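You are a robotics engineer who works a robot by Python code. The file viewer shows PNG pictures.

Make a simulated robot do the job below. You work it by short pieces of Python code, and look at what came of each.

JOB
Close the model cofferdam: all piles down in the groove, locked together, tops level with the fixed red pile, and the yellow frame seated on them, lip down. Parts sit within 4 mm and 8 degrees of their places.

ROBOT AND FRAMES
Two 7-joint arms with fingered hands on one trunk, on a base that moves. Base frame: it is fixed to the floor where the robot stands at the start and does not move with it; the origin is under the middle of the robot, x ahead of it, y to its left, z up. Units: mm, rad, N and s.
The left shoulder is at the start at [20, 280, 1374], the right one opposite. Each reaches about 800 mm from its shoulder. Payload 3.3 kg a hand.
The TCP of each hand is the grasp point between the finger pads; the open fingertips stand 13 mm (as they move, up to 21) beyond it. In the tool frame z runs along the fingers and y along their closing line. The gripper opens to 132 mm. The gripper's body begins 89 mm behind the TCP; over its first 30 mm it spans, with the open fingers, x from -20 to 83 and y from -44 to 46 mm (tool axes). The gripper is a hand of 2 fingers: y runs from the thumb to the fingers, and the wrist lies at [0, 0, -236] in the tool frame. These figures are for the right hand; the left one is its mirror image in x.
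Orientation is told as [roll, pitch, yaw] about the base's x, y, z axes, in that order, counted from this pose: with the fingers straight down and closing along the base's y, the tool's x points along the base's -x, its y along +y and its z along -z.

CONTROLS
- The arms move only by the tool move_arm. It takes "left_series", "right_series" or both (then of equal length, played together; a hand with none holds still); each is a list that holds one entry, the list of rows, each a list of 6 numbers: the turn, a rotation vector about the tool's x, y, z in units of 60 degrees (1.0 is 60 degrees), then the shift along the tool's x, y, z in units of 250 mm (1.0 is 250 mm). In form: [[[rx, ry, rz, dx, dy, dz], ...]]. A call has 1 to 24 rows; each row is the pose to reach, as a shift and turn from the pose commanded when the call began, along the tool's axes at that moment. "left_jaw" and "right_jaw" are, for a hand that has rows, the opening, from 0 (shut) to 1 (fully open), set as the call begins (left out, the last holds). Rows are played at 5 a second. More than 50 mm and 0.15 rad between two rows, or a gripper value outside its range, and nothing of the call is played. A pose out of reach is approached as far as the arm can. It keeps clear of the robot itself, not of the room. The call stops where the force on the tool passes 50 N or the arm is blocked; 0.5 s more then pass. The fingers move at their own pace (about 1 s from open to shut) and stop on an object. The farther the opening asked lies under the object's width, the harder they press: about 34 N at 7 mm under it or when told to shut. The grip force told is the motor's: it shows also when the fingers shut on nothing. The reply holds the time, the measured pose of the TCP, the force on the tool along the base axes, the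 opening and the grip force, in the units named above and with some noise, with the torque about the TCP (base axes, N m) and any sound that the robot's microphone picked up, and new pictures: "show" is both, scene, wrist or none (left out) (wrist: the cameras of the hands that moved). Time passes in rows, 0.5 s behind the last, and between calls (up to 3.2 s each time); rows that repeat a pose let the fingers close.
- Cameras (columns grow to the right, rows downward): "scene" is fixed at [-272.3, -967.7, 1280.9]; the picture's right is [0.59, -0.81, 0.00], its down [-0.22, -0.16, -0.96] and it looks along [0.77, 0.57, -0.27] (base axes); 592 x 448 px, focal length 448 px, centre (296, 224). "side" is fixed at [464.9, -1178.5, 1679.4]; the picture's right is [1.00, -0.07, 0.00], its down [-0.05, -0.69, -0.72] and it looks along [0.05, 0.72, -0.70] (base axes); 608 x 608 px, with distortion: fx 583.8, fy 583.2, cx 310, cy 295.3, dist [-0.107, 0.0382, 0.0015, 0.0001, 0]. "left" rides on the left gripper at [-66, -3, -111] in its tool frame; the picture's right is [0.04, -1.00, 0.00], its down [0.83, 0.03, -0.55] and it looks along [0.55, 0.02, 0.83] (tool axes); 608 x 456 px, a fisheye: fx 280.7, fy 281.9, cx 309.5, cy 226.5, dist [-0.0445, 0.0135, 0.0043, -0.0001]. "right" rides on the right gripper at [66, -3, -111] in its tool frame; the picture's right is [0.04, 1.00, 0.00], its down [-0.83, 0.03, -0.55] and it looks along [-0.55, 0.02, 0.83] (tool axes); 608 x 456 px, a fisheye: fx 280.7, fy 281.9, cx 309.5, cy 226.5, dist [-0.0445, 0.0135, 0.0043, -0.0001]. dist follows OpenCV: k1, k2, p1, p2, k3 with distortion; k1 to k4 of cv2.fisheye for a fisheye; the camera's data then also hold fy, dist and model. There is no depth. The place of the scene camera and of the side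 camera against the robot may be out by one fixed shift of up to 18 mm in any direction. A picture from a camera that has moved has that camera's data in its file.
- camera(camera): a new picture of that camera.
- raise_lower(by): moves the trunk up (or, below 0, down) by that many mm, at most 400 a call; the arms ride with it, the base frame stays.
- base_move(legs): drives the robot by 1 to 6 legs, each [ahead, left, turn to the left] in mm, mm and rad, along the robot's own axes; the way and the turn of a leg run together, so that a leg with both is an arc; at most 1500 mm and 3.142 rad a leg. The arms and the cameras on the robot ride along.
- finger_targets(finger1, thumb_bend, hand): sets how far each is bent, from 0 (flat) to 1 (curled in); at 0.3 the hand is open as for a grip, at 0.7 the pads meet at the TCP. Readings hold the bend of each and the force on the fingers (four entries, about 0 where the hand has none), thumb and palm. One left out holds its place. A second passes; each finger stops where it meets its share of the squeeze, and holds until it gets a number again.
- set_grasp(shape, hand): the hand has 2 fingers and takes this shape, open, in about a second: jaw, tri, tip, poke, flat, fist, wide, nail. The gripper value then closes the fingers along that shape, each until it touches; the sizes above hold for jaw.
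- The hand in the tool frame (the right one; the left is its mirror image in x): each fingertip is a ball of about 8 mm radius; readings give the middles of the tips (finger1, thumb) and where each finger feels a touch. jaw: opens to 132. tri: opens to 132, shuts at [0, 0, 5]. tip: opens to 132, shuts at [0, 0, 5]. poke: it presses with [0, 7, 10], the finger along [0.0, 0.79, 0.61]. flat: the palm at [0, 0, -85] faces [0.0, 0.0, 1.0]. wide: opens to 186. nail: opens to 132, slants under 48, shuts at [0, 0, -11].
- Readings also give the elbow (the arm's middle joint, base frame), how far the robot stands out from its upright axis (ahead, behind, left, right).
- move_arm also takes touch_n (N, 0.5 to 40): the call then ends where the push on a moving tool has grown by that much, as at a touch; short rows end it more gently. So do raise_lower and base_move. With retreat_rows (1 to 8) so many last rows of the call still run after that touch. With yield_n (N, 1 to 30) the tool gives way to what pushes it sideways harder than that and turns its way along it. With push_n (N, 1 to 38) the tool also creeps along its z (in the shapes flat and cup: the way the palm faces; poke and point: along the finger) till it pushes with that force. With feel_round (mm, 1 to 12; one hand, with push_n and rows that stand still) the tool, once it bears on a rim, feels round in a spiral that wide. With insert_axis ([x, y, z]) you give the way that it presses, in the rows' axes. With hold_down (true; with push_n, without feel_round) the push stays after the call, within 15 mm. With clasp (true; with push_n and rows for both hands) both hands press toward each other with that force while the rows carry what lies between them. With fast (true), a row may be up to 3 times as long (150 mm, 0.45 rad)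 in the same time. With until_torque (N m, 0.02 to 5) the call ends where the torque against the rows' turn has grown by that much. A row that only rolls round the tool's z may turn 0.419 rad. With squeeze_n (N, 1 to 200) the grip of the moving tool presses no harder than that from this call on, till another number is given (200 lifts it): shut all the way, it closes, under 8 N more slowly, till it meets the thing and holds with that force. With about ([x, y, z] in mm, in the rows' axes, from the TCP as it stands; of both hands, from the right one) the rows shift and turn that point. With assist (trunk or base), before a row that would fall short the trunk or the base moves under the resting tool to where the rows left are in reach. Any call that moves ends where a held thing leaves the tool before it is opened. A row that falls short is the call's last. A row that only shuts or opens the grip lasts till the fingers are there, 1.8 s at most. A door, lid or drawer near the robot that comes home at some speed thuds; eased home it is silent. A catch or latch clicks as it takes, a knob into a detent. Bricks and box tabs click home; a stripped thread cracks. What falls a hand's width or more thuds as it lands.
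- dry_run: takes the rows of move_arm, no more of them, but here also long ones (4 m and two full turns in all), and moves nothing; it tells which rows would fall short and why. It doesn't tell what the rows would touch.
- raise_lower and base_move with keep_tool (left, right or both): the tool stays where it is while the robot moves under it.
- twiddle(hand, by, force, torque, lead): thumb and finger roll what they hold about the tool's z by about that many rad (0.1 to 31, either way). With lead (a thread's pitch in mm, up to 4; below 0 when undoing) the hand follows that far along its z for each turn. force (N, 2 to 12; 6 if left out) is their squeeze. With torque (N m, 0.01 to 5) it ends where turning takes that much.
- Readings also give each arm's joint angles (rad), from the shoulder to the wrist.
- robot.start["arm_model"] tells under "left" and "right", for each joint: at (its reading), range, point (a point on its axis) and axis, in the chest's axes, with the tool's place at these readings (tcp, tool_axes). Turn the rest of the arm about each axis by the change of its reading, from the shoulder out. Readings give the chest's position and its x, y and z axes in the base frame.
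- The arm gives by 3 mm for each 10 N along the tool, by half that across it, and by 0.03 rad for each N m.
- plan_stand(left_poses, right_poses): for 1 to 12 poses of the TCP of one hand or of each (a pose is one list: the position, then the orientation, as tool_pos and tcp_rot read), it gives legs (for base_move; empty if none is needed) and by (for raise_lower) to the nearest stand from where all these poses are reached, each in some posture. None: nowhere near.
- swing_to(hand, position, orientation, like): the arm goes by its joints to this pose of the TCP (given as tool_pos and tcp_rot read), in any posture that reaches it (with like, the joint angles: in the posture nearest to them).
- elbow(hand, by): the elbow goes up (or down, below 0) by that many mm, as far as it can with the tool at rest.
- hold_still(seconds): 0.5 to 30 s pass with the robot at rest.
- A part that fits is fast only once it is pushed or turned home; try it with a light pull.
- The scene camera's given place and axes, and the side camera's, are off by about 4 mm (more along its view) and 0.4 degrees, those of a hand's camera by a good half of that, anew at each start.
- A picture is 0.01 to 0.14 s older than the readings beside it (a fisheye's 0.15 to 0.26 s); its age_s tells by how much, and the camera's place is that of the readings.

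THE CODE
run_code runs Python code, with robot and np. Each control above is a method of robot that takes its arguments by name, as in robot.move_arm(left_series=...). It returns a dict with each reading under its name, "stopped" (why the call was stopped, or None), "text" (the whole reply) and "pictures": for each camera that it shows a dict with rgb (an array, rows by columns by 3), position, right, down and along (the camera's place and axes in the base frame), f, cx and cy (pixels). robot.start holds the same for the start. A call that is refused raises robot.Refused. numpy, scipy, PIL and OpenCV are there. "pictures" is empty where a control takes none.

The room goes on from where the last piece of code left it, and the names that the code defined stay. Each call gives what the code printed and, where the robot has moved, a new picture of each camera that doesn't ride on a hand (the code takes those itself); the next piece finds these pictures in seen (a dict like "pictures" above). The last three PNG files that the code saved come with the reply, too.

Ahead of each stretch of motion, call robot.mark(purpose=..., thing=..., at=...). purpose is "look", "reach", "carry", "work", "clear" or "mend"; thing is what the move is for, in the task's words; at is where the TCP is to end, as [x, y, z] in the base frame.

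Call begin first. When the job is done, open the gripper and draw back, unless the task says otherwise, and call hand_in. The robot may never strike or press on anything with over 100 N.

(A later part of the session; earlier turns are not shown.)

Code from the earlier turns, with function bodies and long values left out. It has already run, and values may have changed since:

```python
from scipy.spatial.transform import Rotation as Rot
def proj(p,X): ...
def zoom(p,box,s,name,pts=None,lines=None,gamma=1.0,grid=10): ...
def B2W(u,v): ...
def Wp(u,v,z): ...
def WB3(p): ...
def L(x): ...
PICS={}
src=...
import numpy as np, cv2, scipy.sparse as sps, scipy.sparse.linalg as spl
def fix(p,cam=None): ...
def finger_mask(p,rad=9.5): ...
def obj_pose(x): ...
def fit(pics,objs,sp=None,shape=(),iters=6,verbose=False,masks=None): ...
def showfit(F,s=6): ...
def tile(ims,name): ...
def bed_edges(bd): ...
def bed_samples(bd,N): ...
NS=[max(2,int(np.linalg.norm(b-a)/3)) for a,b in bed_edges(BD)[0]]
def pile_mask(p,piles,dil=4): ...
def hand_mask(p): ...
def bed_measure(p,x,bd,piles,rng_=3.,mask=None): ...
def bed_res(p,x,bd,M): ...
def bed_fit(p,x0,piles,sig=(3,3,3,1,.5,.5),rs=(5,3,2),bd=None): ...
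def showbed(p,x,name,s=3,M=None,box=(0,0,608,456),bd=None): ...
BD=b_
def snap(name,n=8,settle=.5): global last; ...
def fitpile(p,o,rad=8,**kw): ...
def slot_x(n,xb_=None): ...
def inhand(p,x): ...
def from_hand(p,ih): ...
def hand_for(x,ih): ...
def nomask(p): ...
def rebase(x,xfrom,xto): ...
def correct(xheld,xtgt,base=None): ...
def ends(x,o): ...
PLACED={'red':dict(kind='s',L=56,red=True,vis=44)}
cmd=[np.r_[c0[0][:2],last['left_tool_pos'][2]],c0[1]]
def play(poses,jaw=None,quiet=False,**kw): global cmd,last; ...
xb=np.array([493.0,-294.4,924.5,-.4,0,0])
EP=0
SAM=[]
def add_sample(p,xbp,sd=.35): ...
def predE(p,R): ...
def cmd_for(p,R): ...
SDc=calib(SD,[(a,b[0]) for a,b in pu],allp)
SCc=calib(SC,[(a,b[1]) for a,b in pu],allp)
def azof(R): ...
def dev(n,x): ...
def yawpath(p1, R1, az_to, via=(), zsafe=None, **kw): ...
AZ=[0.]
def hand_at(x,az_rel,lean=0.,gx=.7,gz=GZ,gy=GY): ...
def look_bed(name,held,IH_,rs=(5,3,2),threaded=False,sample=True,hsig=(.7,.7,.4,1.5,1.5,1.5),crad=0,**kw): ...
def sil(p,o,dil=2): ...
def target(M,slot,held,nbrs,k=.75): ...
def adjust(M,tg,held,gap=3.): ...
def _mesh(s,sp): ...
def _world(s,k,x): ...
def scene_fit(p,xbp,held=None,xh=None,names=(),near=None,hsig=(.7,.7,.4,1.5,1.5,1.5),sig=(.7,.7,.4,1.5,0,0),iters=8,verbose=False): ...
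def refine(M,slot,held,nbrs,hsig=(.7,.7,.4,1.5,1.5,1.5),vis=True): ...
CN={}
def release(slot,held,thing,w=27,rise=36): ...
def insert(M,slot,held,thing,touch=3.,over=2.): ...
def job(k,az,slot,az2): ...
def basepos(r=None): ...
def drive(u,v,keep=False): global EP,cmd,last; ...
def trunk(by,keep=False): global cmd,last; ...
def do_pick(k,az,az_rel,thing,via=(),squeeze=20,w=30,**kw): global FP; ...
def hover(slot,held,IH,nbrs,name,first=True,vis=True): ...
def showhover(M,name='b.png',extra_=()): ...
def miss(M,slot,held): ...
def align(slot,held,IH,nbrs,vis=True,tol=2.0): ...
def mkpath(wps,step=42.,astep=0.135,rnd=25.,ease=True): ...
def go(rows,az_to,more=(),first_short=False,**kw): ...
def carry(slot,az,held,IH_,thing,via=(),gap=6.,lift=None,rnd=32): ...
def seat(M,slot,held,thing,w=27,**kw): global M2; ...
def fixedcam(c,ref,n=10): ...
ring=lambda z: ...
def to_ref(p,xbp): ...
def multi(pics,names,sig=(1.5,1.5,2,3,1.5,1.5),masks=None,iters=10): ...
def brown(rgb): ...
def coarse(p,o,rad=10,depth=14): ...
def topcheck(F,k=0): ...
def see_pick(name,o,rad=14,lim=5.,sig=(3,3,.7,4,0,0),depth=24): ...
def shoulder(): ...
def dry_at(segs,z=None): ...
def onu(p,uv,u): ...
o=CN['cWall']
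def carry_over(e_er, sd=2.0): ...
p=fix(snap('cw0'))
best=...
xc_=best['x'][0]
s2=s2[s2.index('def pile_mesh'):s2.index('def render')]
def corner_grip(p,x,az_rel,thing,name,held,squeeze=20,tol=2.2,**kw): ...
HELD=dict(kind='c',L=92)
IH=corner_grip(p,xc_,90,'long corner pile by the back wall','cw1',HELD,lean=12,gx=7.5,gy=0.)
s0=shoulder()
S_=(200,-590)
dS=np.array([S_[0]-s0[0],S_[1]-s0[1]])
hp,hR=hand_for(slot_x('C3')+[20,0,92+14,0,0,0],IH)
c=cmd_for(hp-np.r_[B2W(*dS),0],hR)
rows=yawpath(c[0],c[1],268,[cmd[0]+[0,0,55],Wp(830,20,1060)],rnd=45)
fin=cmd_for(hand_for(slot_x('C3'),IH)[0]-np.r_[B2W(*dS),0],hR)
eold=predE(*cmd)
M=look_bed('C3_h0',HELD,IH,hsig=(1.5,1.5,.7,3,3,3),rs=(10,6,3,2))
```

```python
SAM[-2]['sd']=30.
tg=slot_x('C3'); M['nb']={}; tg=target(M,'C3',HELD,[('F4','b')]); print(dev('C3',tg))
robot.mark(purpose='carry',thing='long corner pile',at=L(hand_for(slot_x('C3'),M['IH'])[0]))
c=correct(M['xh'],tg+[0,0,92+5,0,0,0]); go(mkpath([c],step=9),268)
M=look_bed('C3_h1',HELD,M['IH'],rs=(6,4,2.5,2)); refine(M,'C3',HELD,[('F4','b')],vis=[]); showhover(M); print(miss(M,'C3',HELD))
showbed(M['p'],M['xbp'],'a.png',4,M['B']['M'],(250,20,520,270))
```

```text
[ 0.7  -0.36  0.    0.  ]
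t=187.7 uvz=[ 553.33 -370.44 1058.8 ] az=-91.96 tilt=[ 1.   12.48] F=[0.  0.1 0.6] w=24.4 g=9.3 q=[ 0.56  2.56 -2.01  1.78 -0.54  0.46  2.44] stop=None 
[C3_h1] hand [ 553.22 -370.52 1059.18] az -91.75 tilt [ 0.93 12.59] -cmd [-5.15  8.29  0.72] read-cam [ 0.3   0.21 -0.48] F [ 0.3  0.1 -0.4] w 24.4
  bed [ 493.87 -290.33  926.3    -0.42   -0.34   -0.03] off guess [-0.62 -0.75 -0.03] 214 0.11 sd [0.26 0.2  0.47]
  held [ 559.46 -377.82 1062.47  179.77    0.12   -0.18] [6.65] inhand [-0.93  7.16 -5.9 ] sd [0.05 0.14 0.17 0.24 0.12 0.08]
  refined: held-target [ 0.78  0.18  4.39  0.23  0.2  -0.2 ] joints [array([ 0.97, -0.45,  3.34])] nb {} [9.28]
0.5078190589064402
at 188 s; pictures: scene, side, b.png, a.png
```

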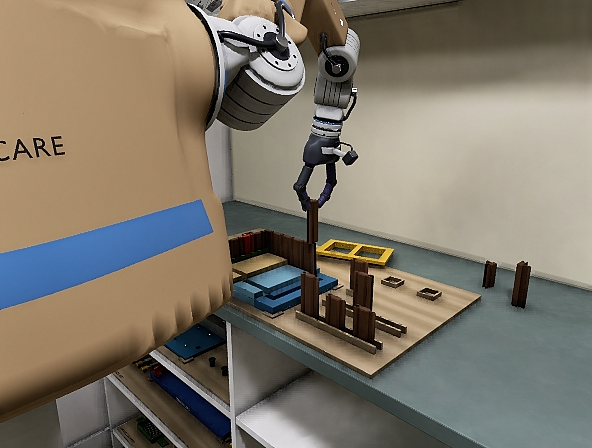

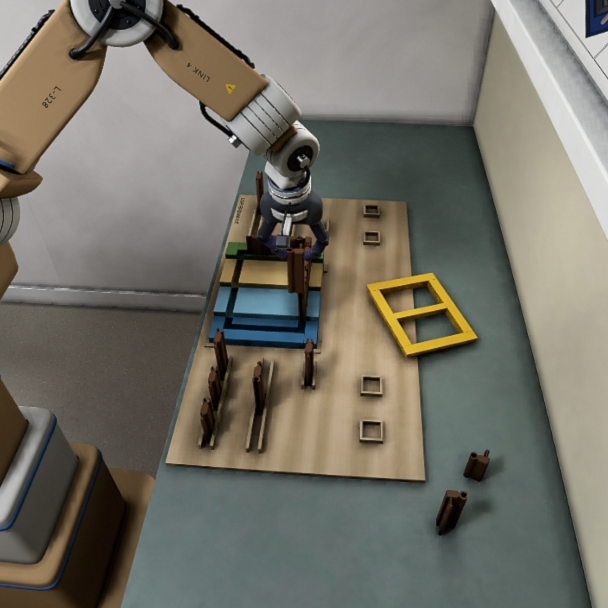

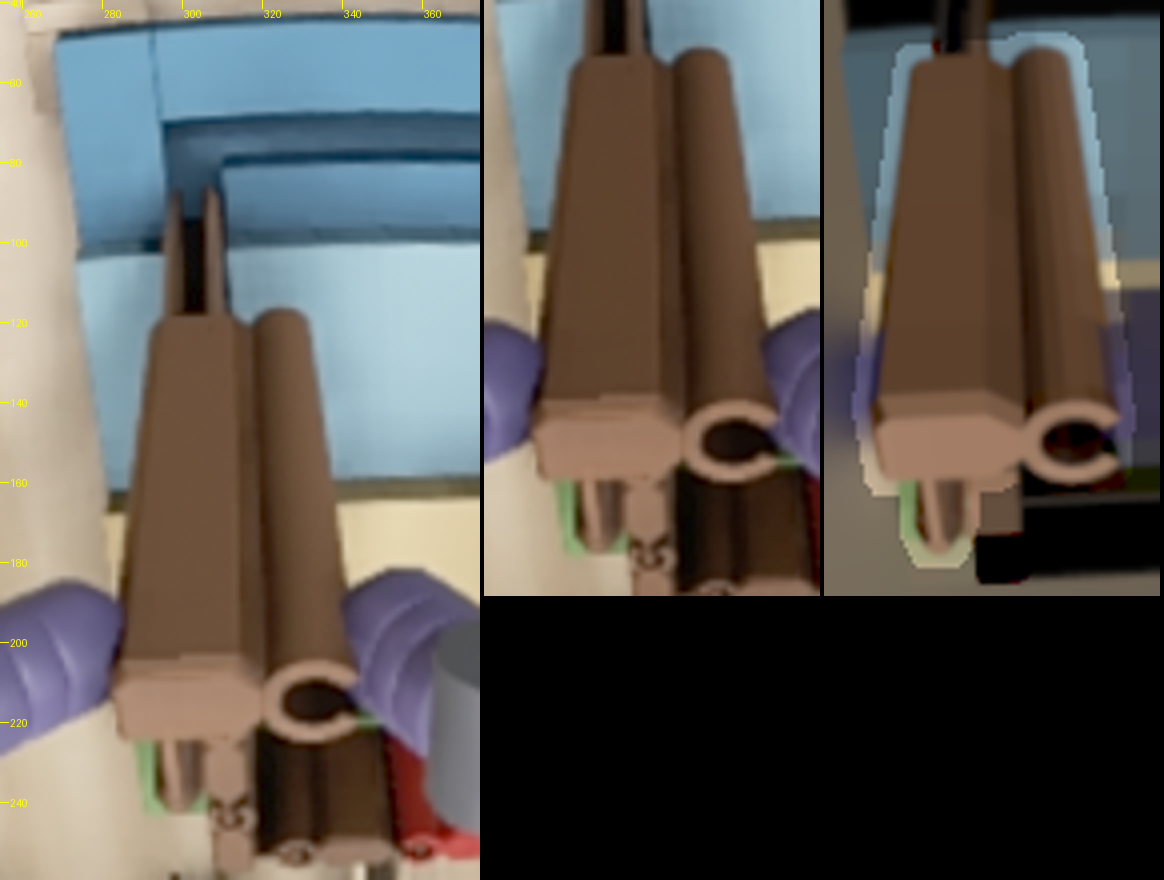

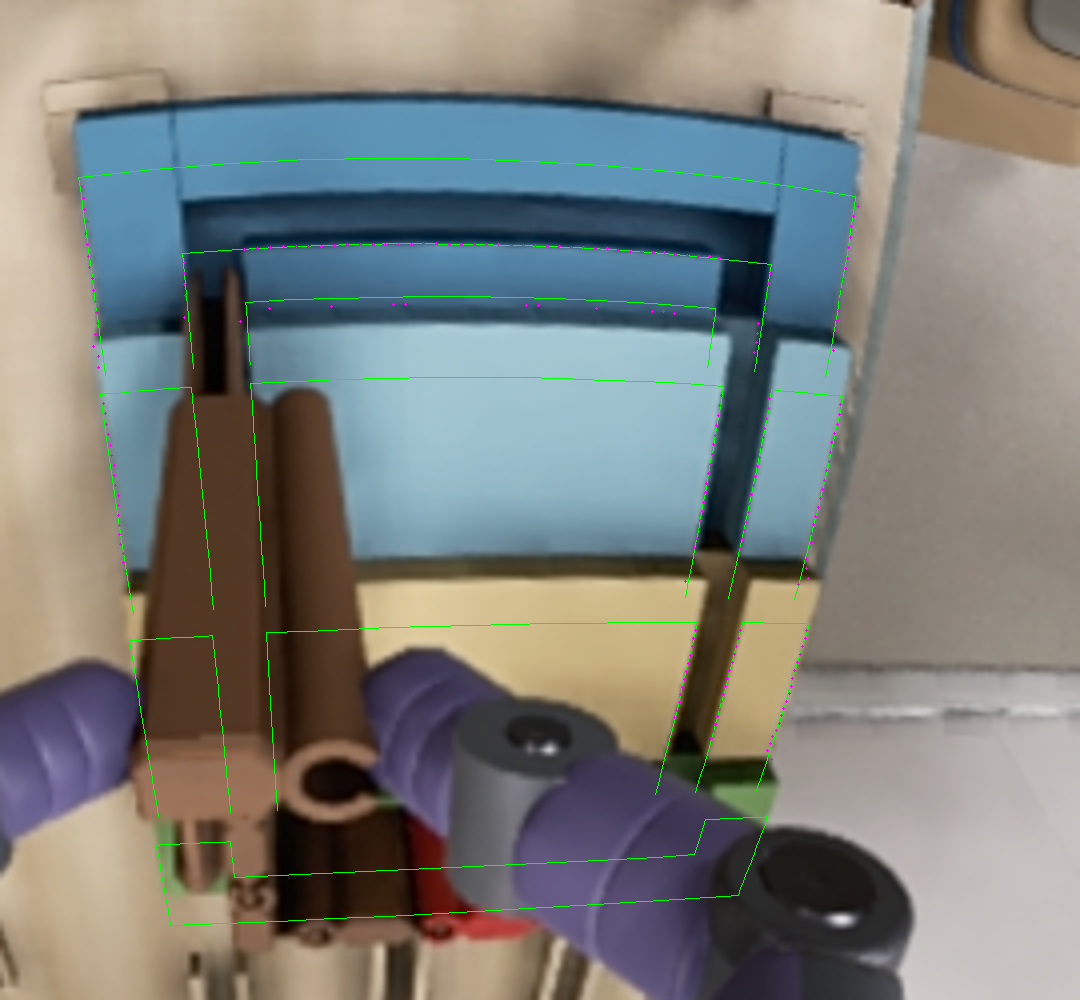

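```python
def bed_search(p,x0,piles_ref,held=None,rad=18,step=6):
    res=[]
    for du in np.arange(-rad,rad+1,step):
        for dv in np.arange(-rad,rad+1,step):
            x=x0+[du,dv,0,0,0,0]; Mm=bed_measure(p,x,BD,[] if held is None else [held],4.); res.append((Mm['w'][Mm['ok']].sum(),du,dv))
    res.sort(reverse=True); best=None
    for sc,du,dv in res[:5]:
        x=x0+[du,dv,0,0,0,0]; pl=[dict(o,x=rebase(o['x'],xb,x)) for o in piles_ref]+([] if held is None else [held])
        B_=bed_fit(p,x,pl,sig=(5,5,3,1,.5,.5),rs=(5,3,2)); s=(np.abs(bed_res(p,B_['x'],BD,B_['M']))<.4).sum()
        if best is None or s>best[0]: best=(s,B_)
    return best[1]
def look_bed(name,held,IH_,rs=(5,3,2),threaded=False,sample=True,hsig=(.7,.7,.4,1.5,1.5,1.5),crad=0,search=False,pic=None,**kw):
    p=fix(pic or snap(name,**kw)); e,er=predE(*cmd); x0=xb.copy(); x0[:3]+=WB3(p['tp']-(cmd[0]+e))
    piles=[dict(o,x=rebase(o['x'],xb,x0)) for n,o in PLACED.items()]; xh=None
    if held:
        o=dict(held,x=from_hand(p,IH_),sig=list(hsig))
        if threaded: o.update(sig=[.7,.7,.7,1.5,0,0],depth=8)
        elif crad:
            o['x'],e_=coarse(nomask(p),o,crad); F0=fit([nomask(p)],[dict(o,depth=20)]); o['x']=F0['x'][0]
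            F0=fit([nomask(p)],[dict(o,depth=45)]); o['x']=F0['x'][0]
        xh,Fh=fitpile(nomask(p),o,rad=0,iters=8); piles.append(dict(held,x=xh))
    if search: B_=bed_search(p,np.r_[xb[:2],x0[2:]],list(PLACED.values()),dict(held,x=xh) if held else None)
    else: B_=bed_fit(p,x0,piles,sig=(3,3,3,1,.5,.5),rs=rs)
    out=dict(p=p,B=B_,xbp=B_['x']); nall=bed_expected(p,B_['x'],piles[-1:] if held else [])
    print('  bed',B_['x'],'off guess',(B_['x']-x0)[:3],B_['n'],'of',nall,'%.2f'%B_['mad'],'sd',B_['sd'][:3])
    if B_['n']<.72*nall or B_['mad']>.2: showbed(p,B_['x'],'c.png',2,B_['M']); raise RuntimeError('doubtful bed fit')
    if sample and kw.get('settle',1) and not threaded: add_sample(p,B_['x'])
    if held:
        out.update(xh=rebase(xh,B_['x'],xb),Fh=Fh,IH=inhand(p,xh)); print('  held',out['xh'],Fh['rms'],'inhand',out['IH'][0])
    return out
def bed_expected(p,x,extra_):
    q=dict(p); yy,xx=np.mgrid[:456,:608]; P,T=bed_samples(BD,NS); t,R=obj_pose(x); uv=proj(p,P@R.T+t)
    m=pile_mask(p,[dict(o,x=rebase(o['x'],xb,x)) for o in PLACED.values()]+list(extra_))|hand_mask(p); H,W=m.shape
    ok=(uv[:,0]>8)&(uv[:,0]<W-8)&(uv[:,1]>8)&(uv[:,1]<H-8); ok[ok]&=~m[uv[ok,1].round().astype(int),uv[ok,0].round().astype(int)]
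    o=R.T@(np.array(p['position'])-t); _,bs,ao=bed_edges(BD)
    for k in range(3):
        zk=-k*BD['dz']; low=P[:,2]<zk-1; s=(zk-P[:,2])/(o[2]-P[:,2]); Y=P+(o-P)*s[:,None]; ok&=~(low&(Y[:,1]>bs[k+1]-2.5))
    return int(ok.sum())
SAM[:]=SAM[:-2]
M=look_bed('x',HELD,M['IH'],search=True,pic=PICS['C3_h1']); refine(M,'C3',HELD,[('F4','b')],vis=[]); print(miss(M,'C3',HELD))
showbed(M['p'],M['xbp'],'a.png',4,M['B']['M'],(250,20,520,270))
```

```text
bed [ 493.5  -304.17  925.5    -0.3    -0.42    0.13] off guess [  6.11 -14.8    2.11] 441 of 441 0.08 sd [0.17 0.1  0.25]
  held [ 559.31 -364.26 1063.41  179.68    0.07   -0.02] [6.67] inhand [-0.9   7.16 -5.85]
  refined: held-target [ 0.63 13.83  5.2  -0.01  0.12 -0.01] joints [array([ 1.18, 13.35,  4.16])] nb {} [5.46]
13.6616928912134
at 188 s; pictures: a.png
```

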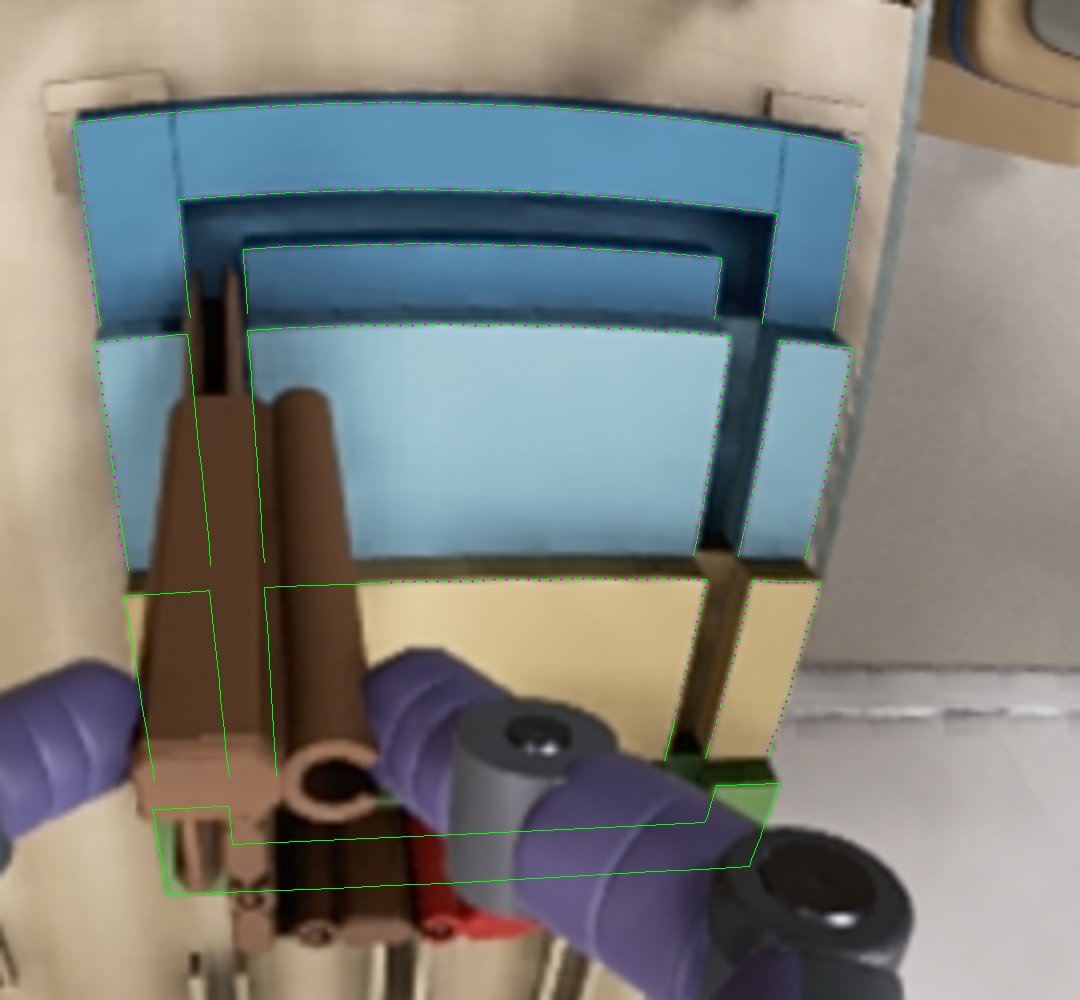

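```python
adjust(M,M['tg'],HELD,5.)
M=look_bed('C3_h2',HELD,M['IH']); refine(M,'C3',HELD,[('F4','b')],vis=[]); print(miss(M,'C3',HELD))
S1=fixedcam('scene',SCc); S2=fixedcam('side',SDc); pr=to_ref(M['p'],M['xbp'])
objs=[dict(kind='bed',L=0,x=xb,fit=False)]+[dict(kind=o['kind'],L=o['L'],x=o['x'],sig=[1,1,.7,1.5,1,1],placed=True,fit=n=='F4',name=n) for n,o in PLACED.items() if n[0]=='F']+[dict(HELD,x=M['xh'],sig=[1,1,1,1.5,1,1],layer=5)]
F=fit([nomask(pr),S2],objs,masks=[finger_mask(pr,8)&~sil(pr,dict(HELD,x=M['xh']),4),None],iters=10)
x4=F['x'][-2]; print(dev('F4',x4),x4[4:],F['x'][-1]-M['xh'],ends(F['x'][-1],HELD)['bb']-ends(x4,PLACED['F4'])['st'],F['rms'])
tile(showfit(F,4)[:2]+showfit(F,7)[2:]+[zoom(S1,(295,215,330,275),12,'b.png',gamma=.55)],'b.png')
```

```text
[C3_h2] hand [ 552.78 -383.6  1057.57] az -91.87 tilt [ 1.05 12.63] -cmd [-4.96  9.02 -0.67] read-cam [ 0.16 -0.74  1.43] F [0.7 0.2 0. ] w 24.4
  bed [ 494.74 -303.93  924.41   -0.48   -0.34   -0.03] off guess [ 0.66 -1.64 -0.03] 429 of 428 0.09 sd [0.16 0.09 0.21]
  held [ 558.24 -377.16 1062.65  179.57    0.13   -0.09] [8.97] inhand [-0.87  7.15 -5.77]
  refined: held-target [-0.42  0.79  4.66  0.18  0.18 -0.11] joints [array([-0.08,  0.21,  3.61])] nb {} [8.31]
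0.8243517345884778
[-0.84 -1.35  0.87  0.29] [-0.2  -0.14] [ 0.   -0.05  0.01 -0.11 -0.06  0.  ] [-0.05 -0.05  3.73] [8.15, 5.84]
at 190 s; pictures: scene, side, b.png
```

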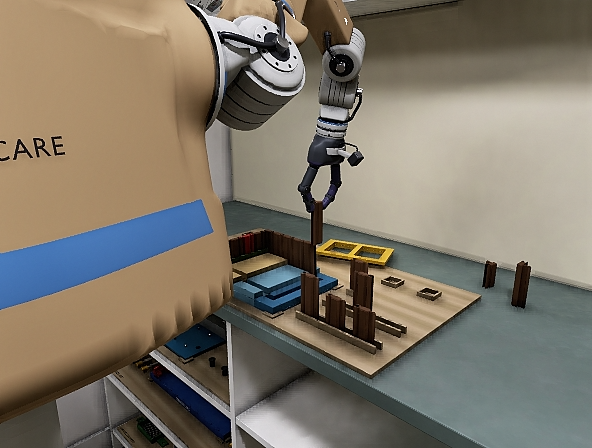

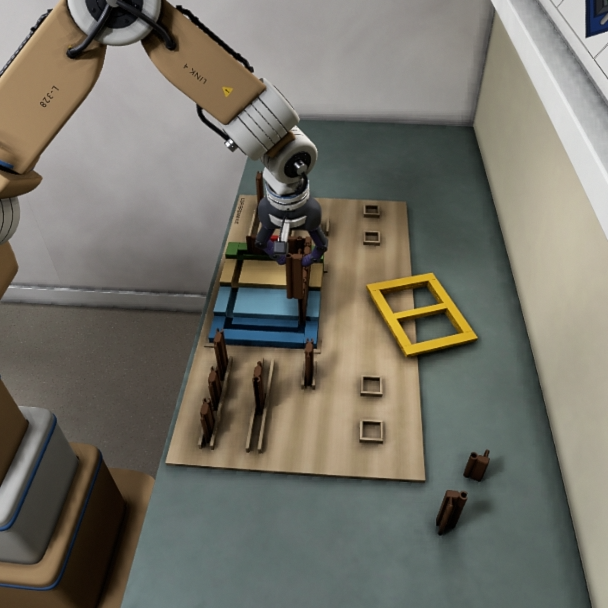

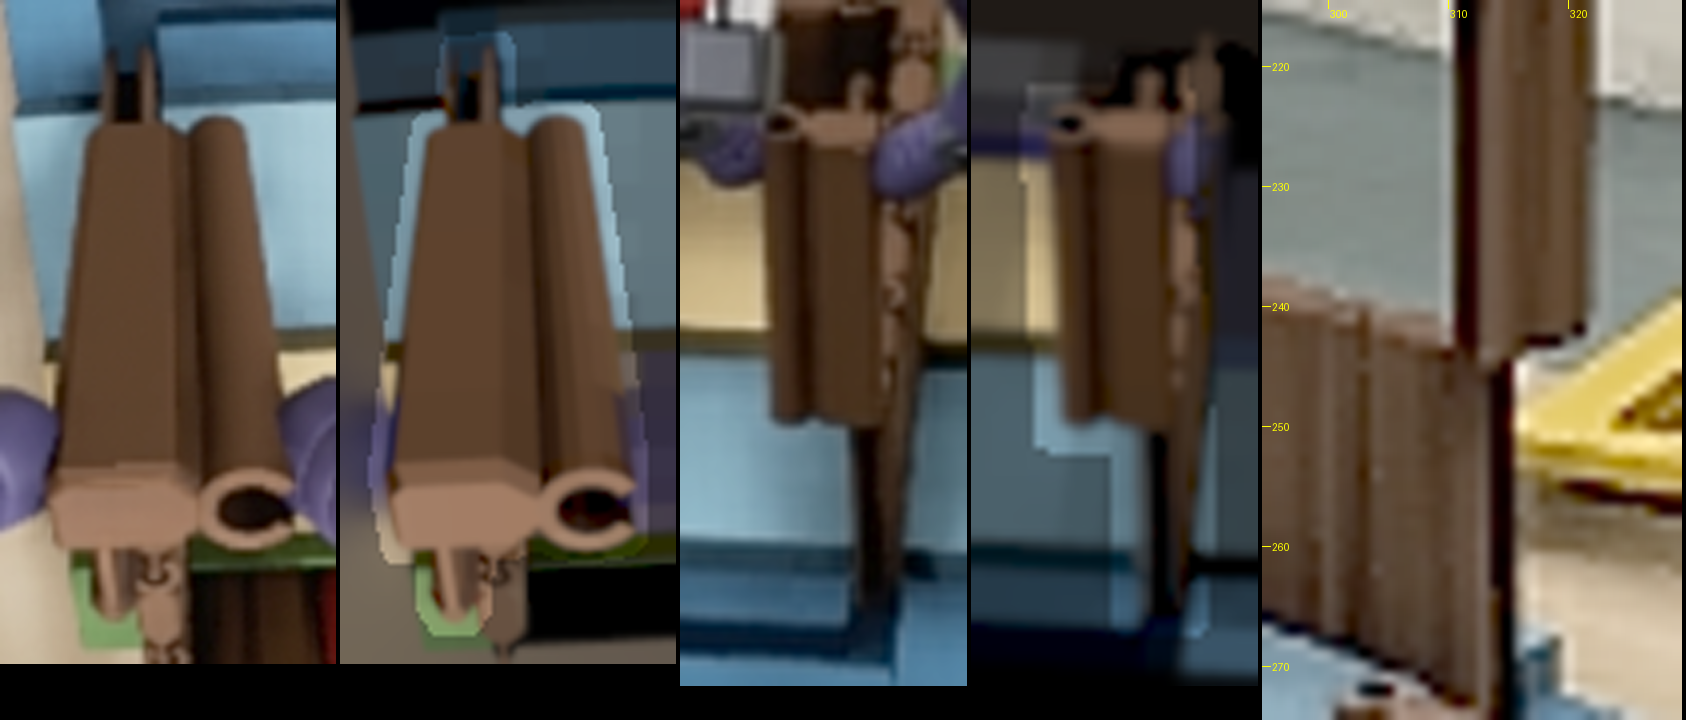

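```python
MR=seat(M,'C3',HELD,'long corner pile',w=40)
```

```text
went 98.7 of 96.7 [-0.5, -0.6, 0.3] no touch
[in_C3] hand [ 553.57 -384.24  958.87] az -91.71 tilt [ 1.34 13.05] -cmd [-4.55  9.15 -0.66] read-cam [0.43 0.26 1.13] F [-0.5 -0.6  0.3] w 23.9
  bed [ 494.74 -303.32  922.13   -0.35   -0.27    0.04] off guess [ 0.07 -0.8  -2.53] 362 of 375 0.10 sd [0.13 0.07 0.11]
  held [ 559.27 -377.97  966.36  179.53   -0.19    0.28] [6.07] inhand [-0.85  7.71 -5.7 ]
  seated dev [ 0.13 -0.5   0.16 -0.07]
[rel_C3] hand [ 550.86 -384.05  994.08] az -91.73 tilt [ 1.41 13.06] -cmd [-7.26  9.34 -1.45] read-cam [ 1.79 -0.43  1.02] F [ 0.7 -1.  -0.6] w 40.0
  bed [ 493.18 -303.02  927.46   -0.36   -0.31    0.04] off guess [ 1.19 -0.62  3.57] 374 of 377 0.09 sd [0.13 0.07 0.12]
  placed C3 along,across,up,yaw [ 1.34  0.03 -0.26  0.23] [3.24]
at 197 s; pictures: scene, side, a.png
```

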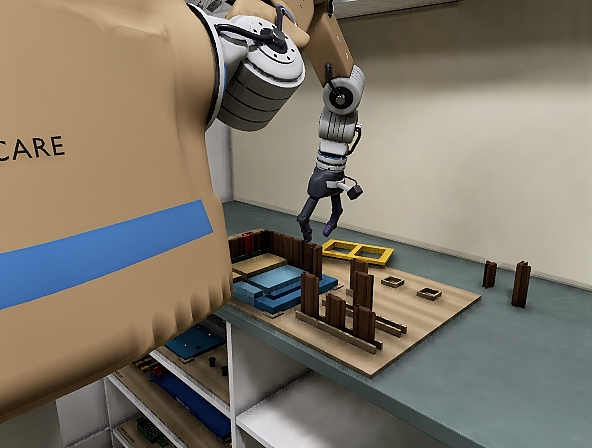

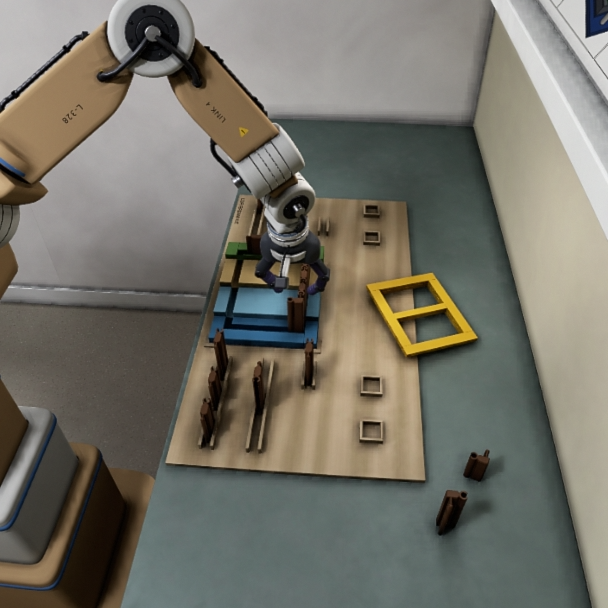

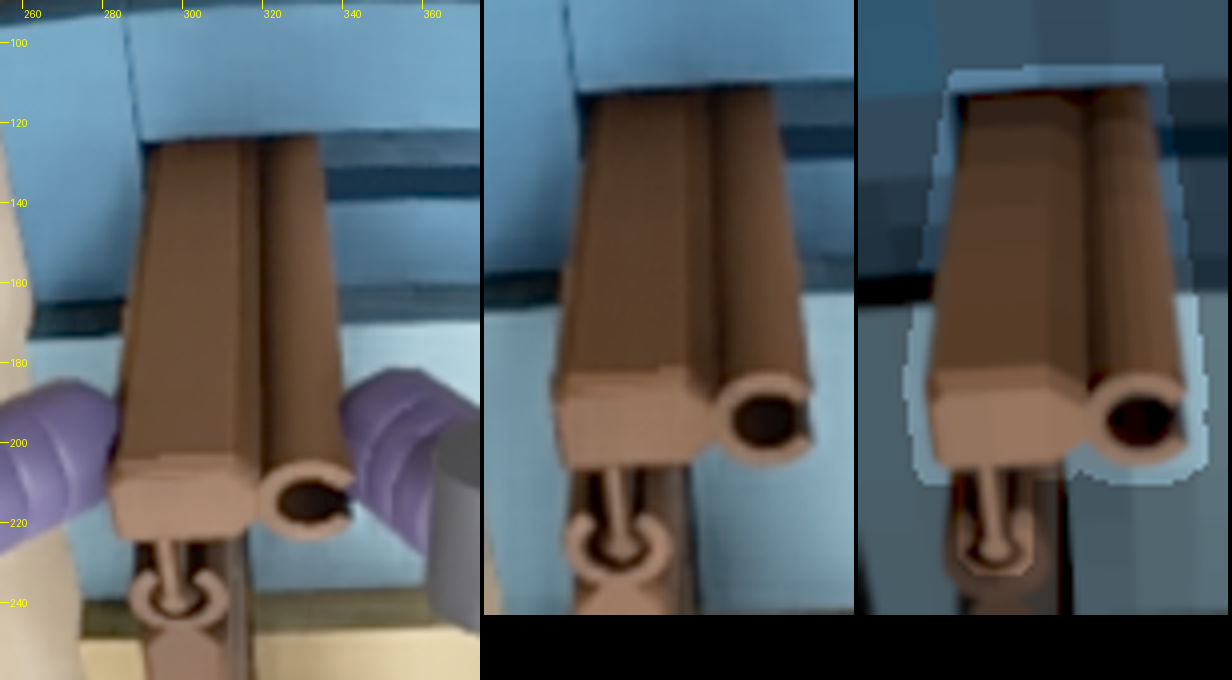

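```python
HELD,IH=do_pick('l',90,180,'92 mm pile')
carry('D3',0,HELD,IH,'92 mm pile')
M=align('D3',HELD,IH,[('C3','b')]); showhover(M,extra_=showfit(FP,4))
```

```text
t=202.1 uvz=[ 510.78 -539.96  982.6 ] az=89.38 tilt=[0.06 0.23] F=[0.3 0.7 0.4] w=29.9 g=0.0 q=[ 0.12  2.33 -1.84  2.1   0.08  0.22 -0.17] stop=None 
[l_hover] hand [ 512.76 -539.57  983.18] az 89.59 tilt [-0.03 -0.07] -cmd [-2.67  8.68 -0.87] read-cam [-2.26 -0.54 -0.38] F [ 0.6 -0.5 -0.4] w 29.9
  pile [ 509.08 -532.64  964.23  269.98    0.      0.  ] vs expected [-2.42  2.72  0.05  0.38] [9.67] [0.04 0.2  0.42 0.17] hue 1.34
t=205.5 uvz=[ 508.85 -537.11  957.4 ] az=90.07 tilt=[-0.11  0.23] F=[-0.2  0.   0.8] w=9.6 g=19.8 q=[ 0.15  2.24 -1.87  2.08  0.09  0.16 -0.17] stop=None 
  tips [[0.4, 11.4, 4.0], [0.3, -10.8, 4.1]]
t=209.0 uvz=[ 526.66 -385.04 1059.4 ] az=-0.23 tilt=[-0.06  0.  ] F=[ 0.6  0.1 -0.4] w=9.7 g=19.6 q=[ 0.2   2.33 -2.53  1.78  0.6   0.57 -1.91] stop=None 
[D3_h0] hand [ 528.05 -386.14 1057.49] az -0.17 tilt [-0.16  0.17] -cmd [-3.76  7.41 -1.27] read-cam [-1.44  2.11  1.01] F [-0.6 -0.7 -0.4] w 9.7
  bed [ 499.4  -300.71  925.64   -0.56   -0.36   -0.32] off guess [0.03 0.36 0.82] 220 of 224 0.16 sd [0.13 0.11 0.23]
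  held [ 525.4  -380.15 1061.52  179.63   -0.13    0.75] [7.7] inhand [-2.73  0.5  -5.89]
  refined: held-target [-0.29 -1.95  3.26  0.03 -0.12  0.5 ] joints [array([ 0.71, -1.77,  3.69])] nb {'C3': array([ 0.62, -0.1 , -0.29,  0.22])} [6.13]
  miss 1.84
at 209 s; pictures: scene, side, b.png
```

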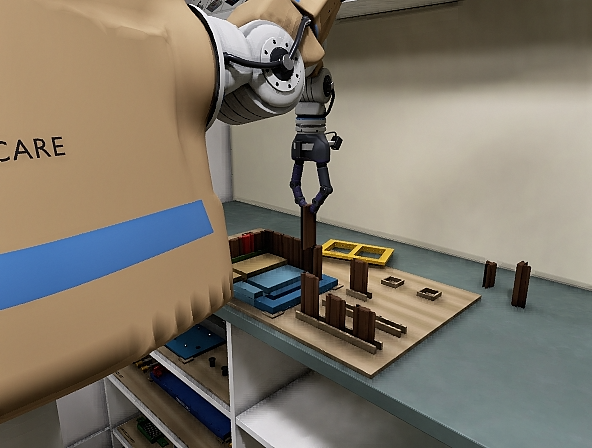

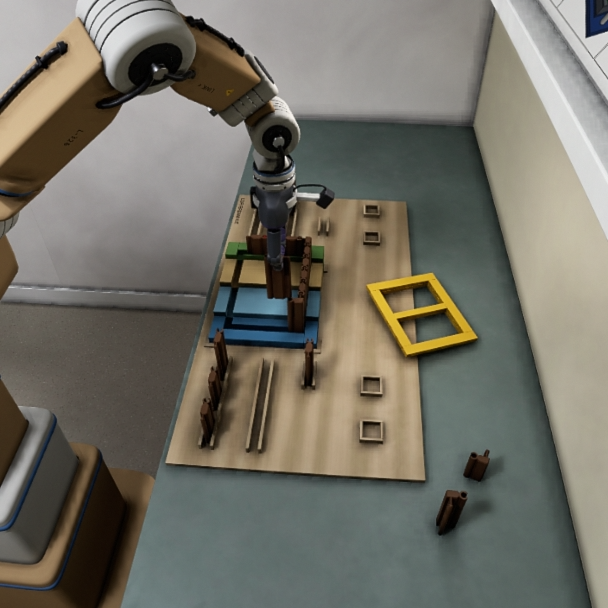

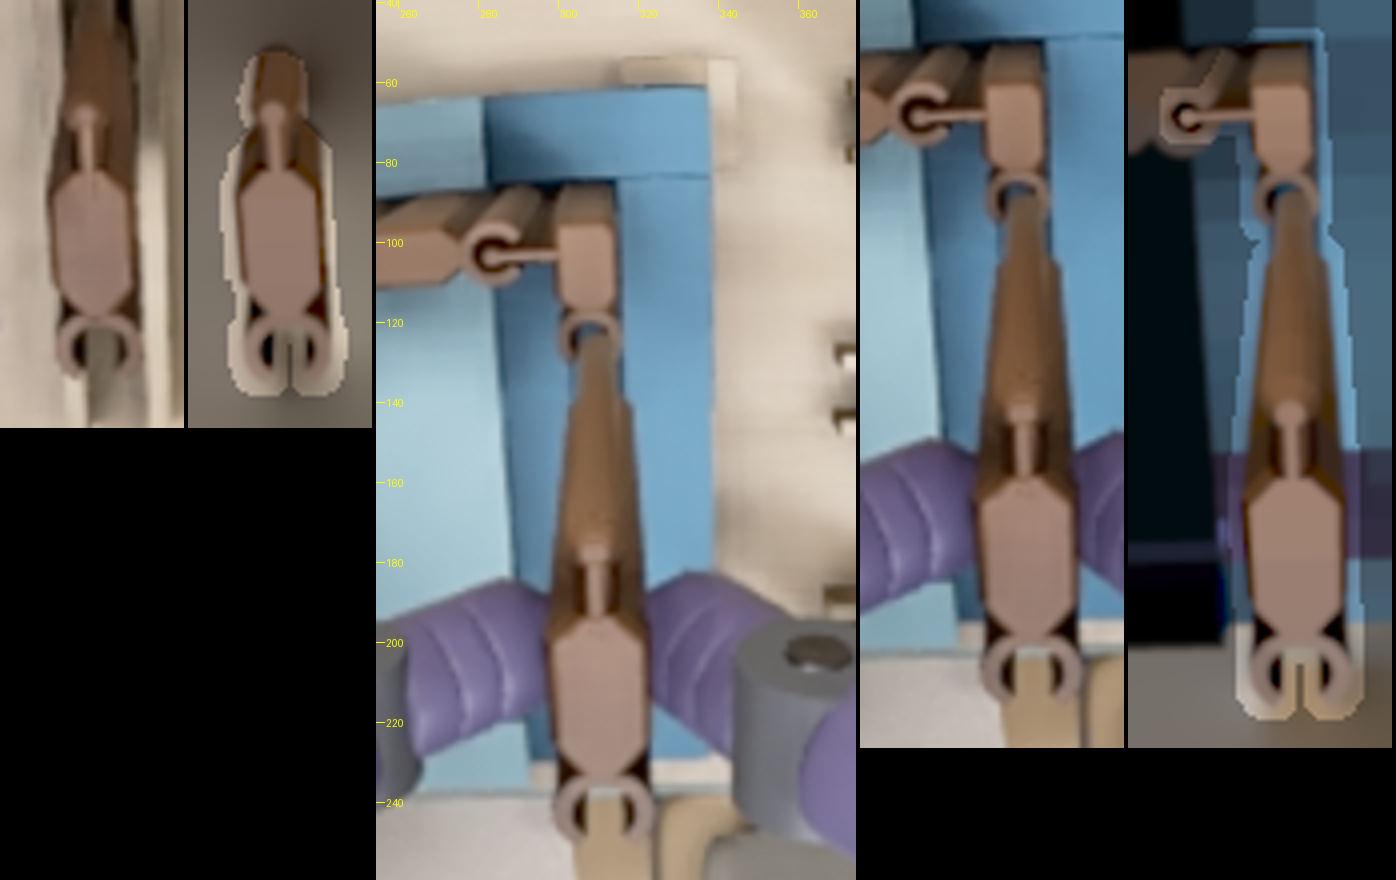

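```python
MR=seat(M,'D3',HELD,'92 mm pile')
print(cmd)
```

```text
went 97.3 of 95.3 [0.3, -0.2, -0.3] no touch
[in_D3] hand [ 529.14 -383.64  959.59] az -0.16 tilt [-0.61 -0.19] -cmd [-2.93  7.98 -1.88] read-cam [-1.01  2.35  0.41] F [ 0.3 -0.2 -0.3] w 9.7
  bed [ 500.61 -300.68  921.31   -0.47   -0.2    -0.26] off guess [ 1.2  -1.17 -4.07] 322 of 300 0.16 sd [0.07 0.08 0.11]
  held [ 524.52 -376.92  967.99  179.69    0.41    0.12] [5.47] inhand [-2.63  0.55 -5.67]
  seated dev [ 1.4  -1.3   1.79  0.09]
[rel_D3] hand [ 527.3  -383.18  996.49] az -0.14 tilt [-0.6  -0.07] -cmd [-4.77  8.44 -0.98] read-cam [-0.48  1.19  0.41] F [-0.2 -1.  -0.7] w 27.0
  bed [ 498.28 -300.08  928.87   -0.48   -0.29   -0.17] off guess [ 0.76 -1.07  2.49] 305 of 301 0.17 sd [0.1  0.09 0.13]
  placed D3 along,across,up,yaw [ 0.94  0.39 -0.38  0.09] [4.11]
[array([ 469.9 , -464.39,  997.48]), array([[-0.99,  0.15, -0.  ],
       [ 0.15,  0.99, -0.01],
       [ 0.  , -0.01, -1.  ]])]
at 217 s; pictures: scene, side, a.png
```

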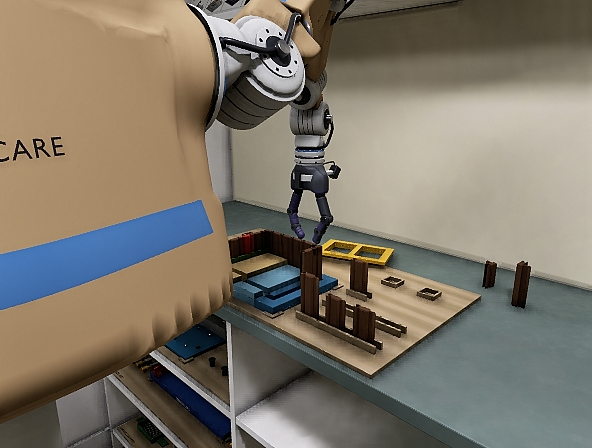

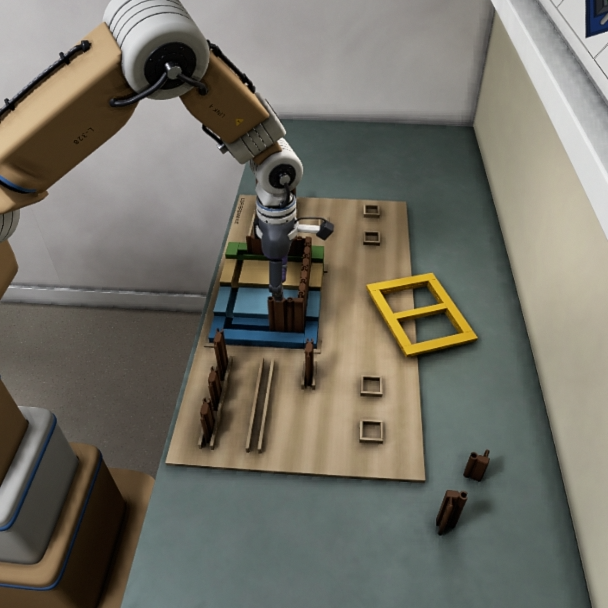

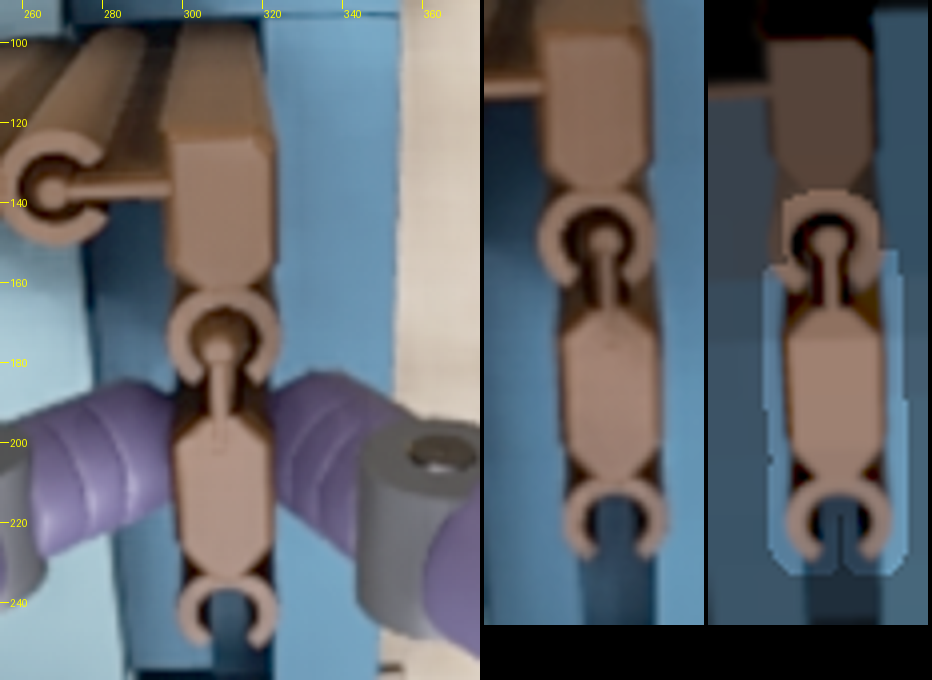

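```python
import inspect,dis
fn=[k for k,v in globals().items() if inspect.isfunction(v)]
print(fn)
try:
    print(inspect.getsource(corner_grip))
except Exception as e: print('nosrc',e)
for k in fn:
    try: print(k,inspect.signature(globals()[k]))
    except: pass
```

```text
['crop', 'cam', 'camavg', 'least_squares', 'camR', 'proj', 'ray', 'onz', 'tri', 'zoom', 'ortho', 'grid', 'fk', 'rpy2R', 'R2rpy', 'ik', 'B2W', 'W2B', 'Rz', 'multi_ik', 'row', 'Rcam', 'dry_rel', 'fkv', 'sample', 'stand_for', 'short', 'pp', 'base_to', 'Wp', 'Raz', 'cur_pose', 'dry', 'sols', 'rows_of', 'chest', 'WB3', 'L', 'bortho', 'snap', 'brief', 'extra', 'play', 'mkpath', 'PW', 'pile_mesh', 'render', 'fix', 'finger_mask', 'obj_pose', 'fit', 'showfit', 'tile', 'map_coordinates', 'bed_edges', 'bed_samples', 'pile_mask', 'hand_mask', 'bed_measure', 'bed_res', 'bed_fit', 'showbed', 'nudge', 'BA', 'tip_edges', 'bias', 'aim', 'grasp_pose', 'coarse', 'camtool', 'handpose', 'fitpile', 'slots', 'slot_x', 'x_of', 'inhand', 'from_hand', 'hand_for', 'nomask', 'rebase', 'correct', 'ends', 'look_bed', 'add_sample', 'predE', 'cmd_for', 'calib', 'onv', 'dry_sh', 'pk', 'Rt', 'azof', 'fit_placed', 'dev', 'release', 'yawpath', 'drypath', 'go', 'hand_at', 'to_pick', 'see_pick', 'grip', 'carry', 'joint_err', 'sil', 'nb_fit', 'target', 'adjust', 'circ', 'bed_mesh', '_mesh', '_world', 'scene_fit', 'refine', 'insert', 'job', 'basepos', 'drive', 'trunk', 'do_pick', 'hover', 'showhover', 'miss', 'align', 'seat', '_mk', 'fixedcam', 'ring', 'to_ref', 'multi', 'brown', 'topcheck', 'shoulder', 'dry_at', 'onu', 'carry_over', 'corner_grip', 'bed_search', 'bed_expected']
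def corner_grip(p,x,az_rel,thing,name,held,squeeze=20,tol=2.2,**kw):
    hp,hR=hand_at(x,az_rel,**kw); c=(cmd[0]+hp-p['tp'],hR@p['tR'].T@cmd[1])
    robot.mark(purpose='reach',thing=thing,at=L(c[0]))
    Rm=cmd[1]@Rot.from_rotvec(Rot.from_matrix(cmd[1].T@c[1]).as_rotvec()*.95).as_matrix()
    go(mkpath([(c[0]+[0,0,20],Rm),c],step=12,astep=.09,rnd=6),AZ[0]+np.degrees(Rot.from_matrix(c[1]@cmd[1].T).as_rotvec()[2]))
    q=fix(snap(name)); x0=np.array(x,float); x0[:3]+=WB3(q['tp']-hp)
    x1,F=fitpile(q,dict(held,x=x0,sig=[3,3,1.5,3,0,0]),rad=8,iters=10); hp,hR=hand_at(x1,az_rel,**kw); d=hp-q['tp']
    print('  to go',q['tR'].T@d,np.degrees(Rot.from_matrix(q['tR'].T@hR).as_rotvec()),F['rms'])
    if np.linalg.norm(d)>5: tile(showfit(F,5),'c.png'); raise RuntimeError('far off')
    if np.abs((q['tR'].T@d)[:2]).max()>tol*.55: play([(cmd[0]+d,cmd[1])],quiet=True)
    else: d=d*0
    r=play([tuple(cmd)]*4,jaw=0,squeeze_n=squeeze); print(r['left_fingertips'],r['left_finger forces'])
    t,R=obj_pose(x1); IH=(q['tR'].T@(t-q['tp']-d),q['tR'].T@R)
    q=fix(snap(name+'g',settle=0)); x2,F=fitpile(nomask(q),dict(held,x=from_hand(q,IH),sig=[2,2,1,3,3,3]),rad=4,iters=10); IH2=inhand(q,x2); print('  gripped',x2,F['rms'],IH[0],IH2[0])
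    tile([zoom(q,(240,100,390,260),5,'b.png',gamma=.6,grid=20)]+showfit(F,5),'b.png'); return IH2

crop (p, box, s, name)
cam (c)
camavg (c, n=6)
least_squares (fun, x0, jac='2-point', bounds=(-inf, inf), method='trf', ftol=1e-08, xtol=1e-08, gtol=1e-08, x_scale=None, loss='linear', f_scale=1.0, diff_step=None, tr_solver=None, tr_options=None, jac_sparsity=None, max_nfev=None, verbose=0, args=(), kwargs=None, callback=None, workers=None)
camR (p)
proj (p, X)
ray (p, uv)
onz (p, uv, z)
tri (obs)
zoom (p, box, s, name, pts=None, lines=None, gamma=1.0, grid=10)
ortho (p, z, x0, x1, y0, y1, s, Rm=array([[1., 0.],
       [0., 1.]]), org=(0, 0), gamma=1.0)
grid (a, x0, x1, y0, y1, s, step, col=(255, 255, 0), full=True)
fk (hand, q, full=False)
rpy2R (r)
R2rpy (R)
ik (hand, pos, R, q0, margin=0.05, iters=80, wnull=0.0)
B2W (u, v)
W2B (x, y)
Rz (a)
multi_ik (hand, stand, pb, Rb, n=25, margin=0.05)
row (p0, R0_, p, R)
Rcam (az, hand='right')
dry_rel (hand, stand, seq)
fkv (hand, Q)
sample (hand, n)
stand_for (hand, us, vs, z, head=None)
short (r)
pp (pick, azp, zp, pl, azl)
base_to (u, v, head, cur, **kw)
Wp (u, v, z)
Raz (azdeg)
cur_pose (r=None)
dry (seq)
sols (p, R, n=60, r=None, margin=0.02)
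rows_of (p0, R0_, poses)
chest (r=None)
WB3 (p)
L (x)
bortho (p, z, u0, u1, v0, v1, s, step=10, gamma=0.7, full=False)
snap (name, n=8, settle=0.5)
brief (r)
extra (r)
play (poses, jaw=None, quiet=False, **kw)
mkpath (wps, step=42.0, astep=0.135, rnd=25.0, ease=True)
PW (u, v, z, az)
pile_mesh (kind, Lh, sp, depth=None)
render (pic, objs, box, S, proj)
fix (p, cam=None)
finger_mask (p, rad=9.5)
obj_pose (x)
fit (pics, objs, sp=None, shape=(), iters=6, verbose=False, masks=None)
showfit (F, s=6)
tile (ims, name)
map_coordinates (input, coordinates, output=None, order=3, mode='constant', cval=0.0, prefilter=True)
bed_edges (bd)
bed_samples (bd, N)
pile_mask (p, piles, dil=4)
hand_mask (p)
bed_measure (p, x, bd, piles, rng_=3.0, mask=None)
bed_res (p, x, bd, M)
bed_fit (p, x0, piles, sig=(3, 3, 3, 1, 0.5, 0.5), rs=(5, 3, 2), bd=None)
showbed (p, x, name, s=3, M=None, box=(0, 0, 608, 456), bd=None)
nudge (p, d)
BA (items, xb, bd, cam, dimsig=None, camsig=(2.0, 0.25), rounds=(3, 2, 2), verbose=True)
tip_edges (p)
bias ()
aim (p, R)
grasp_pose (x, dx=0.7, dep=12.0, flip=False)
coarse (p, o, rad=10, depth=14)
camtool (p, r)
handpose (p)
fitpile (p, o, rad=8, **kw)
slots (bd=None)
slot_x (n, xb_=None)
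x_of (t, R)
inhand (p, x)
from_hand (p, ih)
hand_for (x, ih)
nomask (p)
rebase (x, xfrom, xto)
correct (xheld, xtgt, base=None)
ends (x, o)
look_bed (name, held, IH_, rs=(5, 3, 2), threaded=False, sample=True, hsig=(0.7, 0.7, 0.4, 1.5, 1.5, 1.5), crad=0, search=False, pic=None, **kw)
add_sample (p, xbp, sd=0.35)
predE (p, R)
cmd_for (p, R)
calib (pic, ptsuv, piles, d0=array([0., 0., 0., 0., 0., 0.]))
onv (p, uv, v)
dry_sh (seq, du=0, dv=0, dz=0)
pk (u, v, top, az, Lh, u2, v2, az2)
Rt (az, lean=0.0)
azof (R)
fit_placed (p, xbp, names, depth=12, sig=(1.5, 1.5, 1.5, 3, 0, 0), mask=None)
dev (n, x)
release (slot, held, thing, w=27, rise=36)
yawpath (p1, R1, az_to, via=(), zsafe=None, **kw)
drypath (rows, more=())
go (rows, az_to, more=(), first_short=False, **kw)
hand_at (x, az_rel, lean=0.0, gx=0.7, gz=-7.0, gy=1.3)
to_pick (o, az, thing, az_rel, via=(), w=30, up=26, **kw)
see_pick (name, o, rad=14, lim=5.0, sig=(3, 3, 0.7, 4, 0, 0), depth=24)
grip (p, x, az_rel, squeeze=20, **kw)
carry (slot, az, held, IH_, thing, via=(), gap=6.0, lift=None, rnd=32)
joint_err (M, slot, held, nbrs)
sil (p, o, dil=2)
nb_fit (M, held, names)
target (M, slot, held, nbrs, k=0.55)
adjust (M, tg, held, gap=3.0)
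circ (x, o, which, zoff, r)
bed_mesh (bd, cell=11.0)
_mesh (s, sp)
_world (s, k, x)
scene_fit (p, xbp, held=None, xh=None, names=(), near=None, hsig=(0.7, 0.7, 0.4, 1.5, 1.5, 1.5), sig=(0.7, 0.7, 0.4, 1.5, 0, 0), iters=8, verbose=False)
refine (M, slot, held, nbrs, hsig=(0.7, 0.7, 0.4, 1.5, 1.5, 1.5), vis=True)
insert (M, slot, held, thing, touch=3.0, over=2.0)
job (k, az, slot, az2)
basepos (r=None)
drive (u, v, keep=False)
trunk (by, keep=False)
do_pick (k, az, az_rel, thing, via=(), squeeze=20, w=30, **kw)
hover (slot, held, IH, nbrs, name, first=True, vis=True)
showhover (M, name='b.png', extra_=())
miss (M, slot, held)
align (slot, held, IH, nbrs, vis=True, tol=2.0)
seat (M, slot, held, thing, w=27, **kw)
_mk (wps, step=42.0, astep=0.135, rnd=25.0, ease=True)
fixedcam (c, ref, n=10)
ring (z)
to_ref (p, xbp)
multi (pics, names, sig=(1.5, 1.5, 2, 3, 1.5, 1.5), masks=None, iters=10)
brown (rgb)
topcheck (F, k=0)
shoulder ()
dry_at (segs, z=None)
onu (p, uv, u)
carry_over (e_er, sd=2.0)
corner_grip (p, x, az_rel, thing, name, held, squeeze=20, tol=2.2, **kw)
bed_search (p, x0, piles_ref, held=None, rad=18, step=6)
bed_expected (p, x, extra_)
at 217 s; pictures: none, as the robot has not moved
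```

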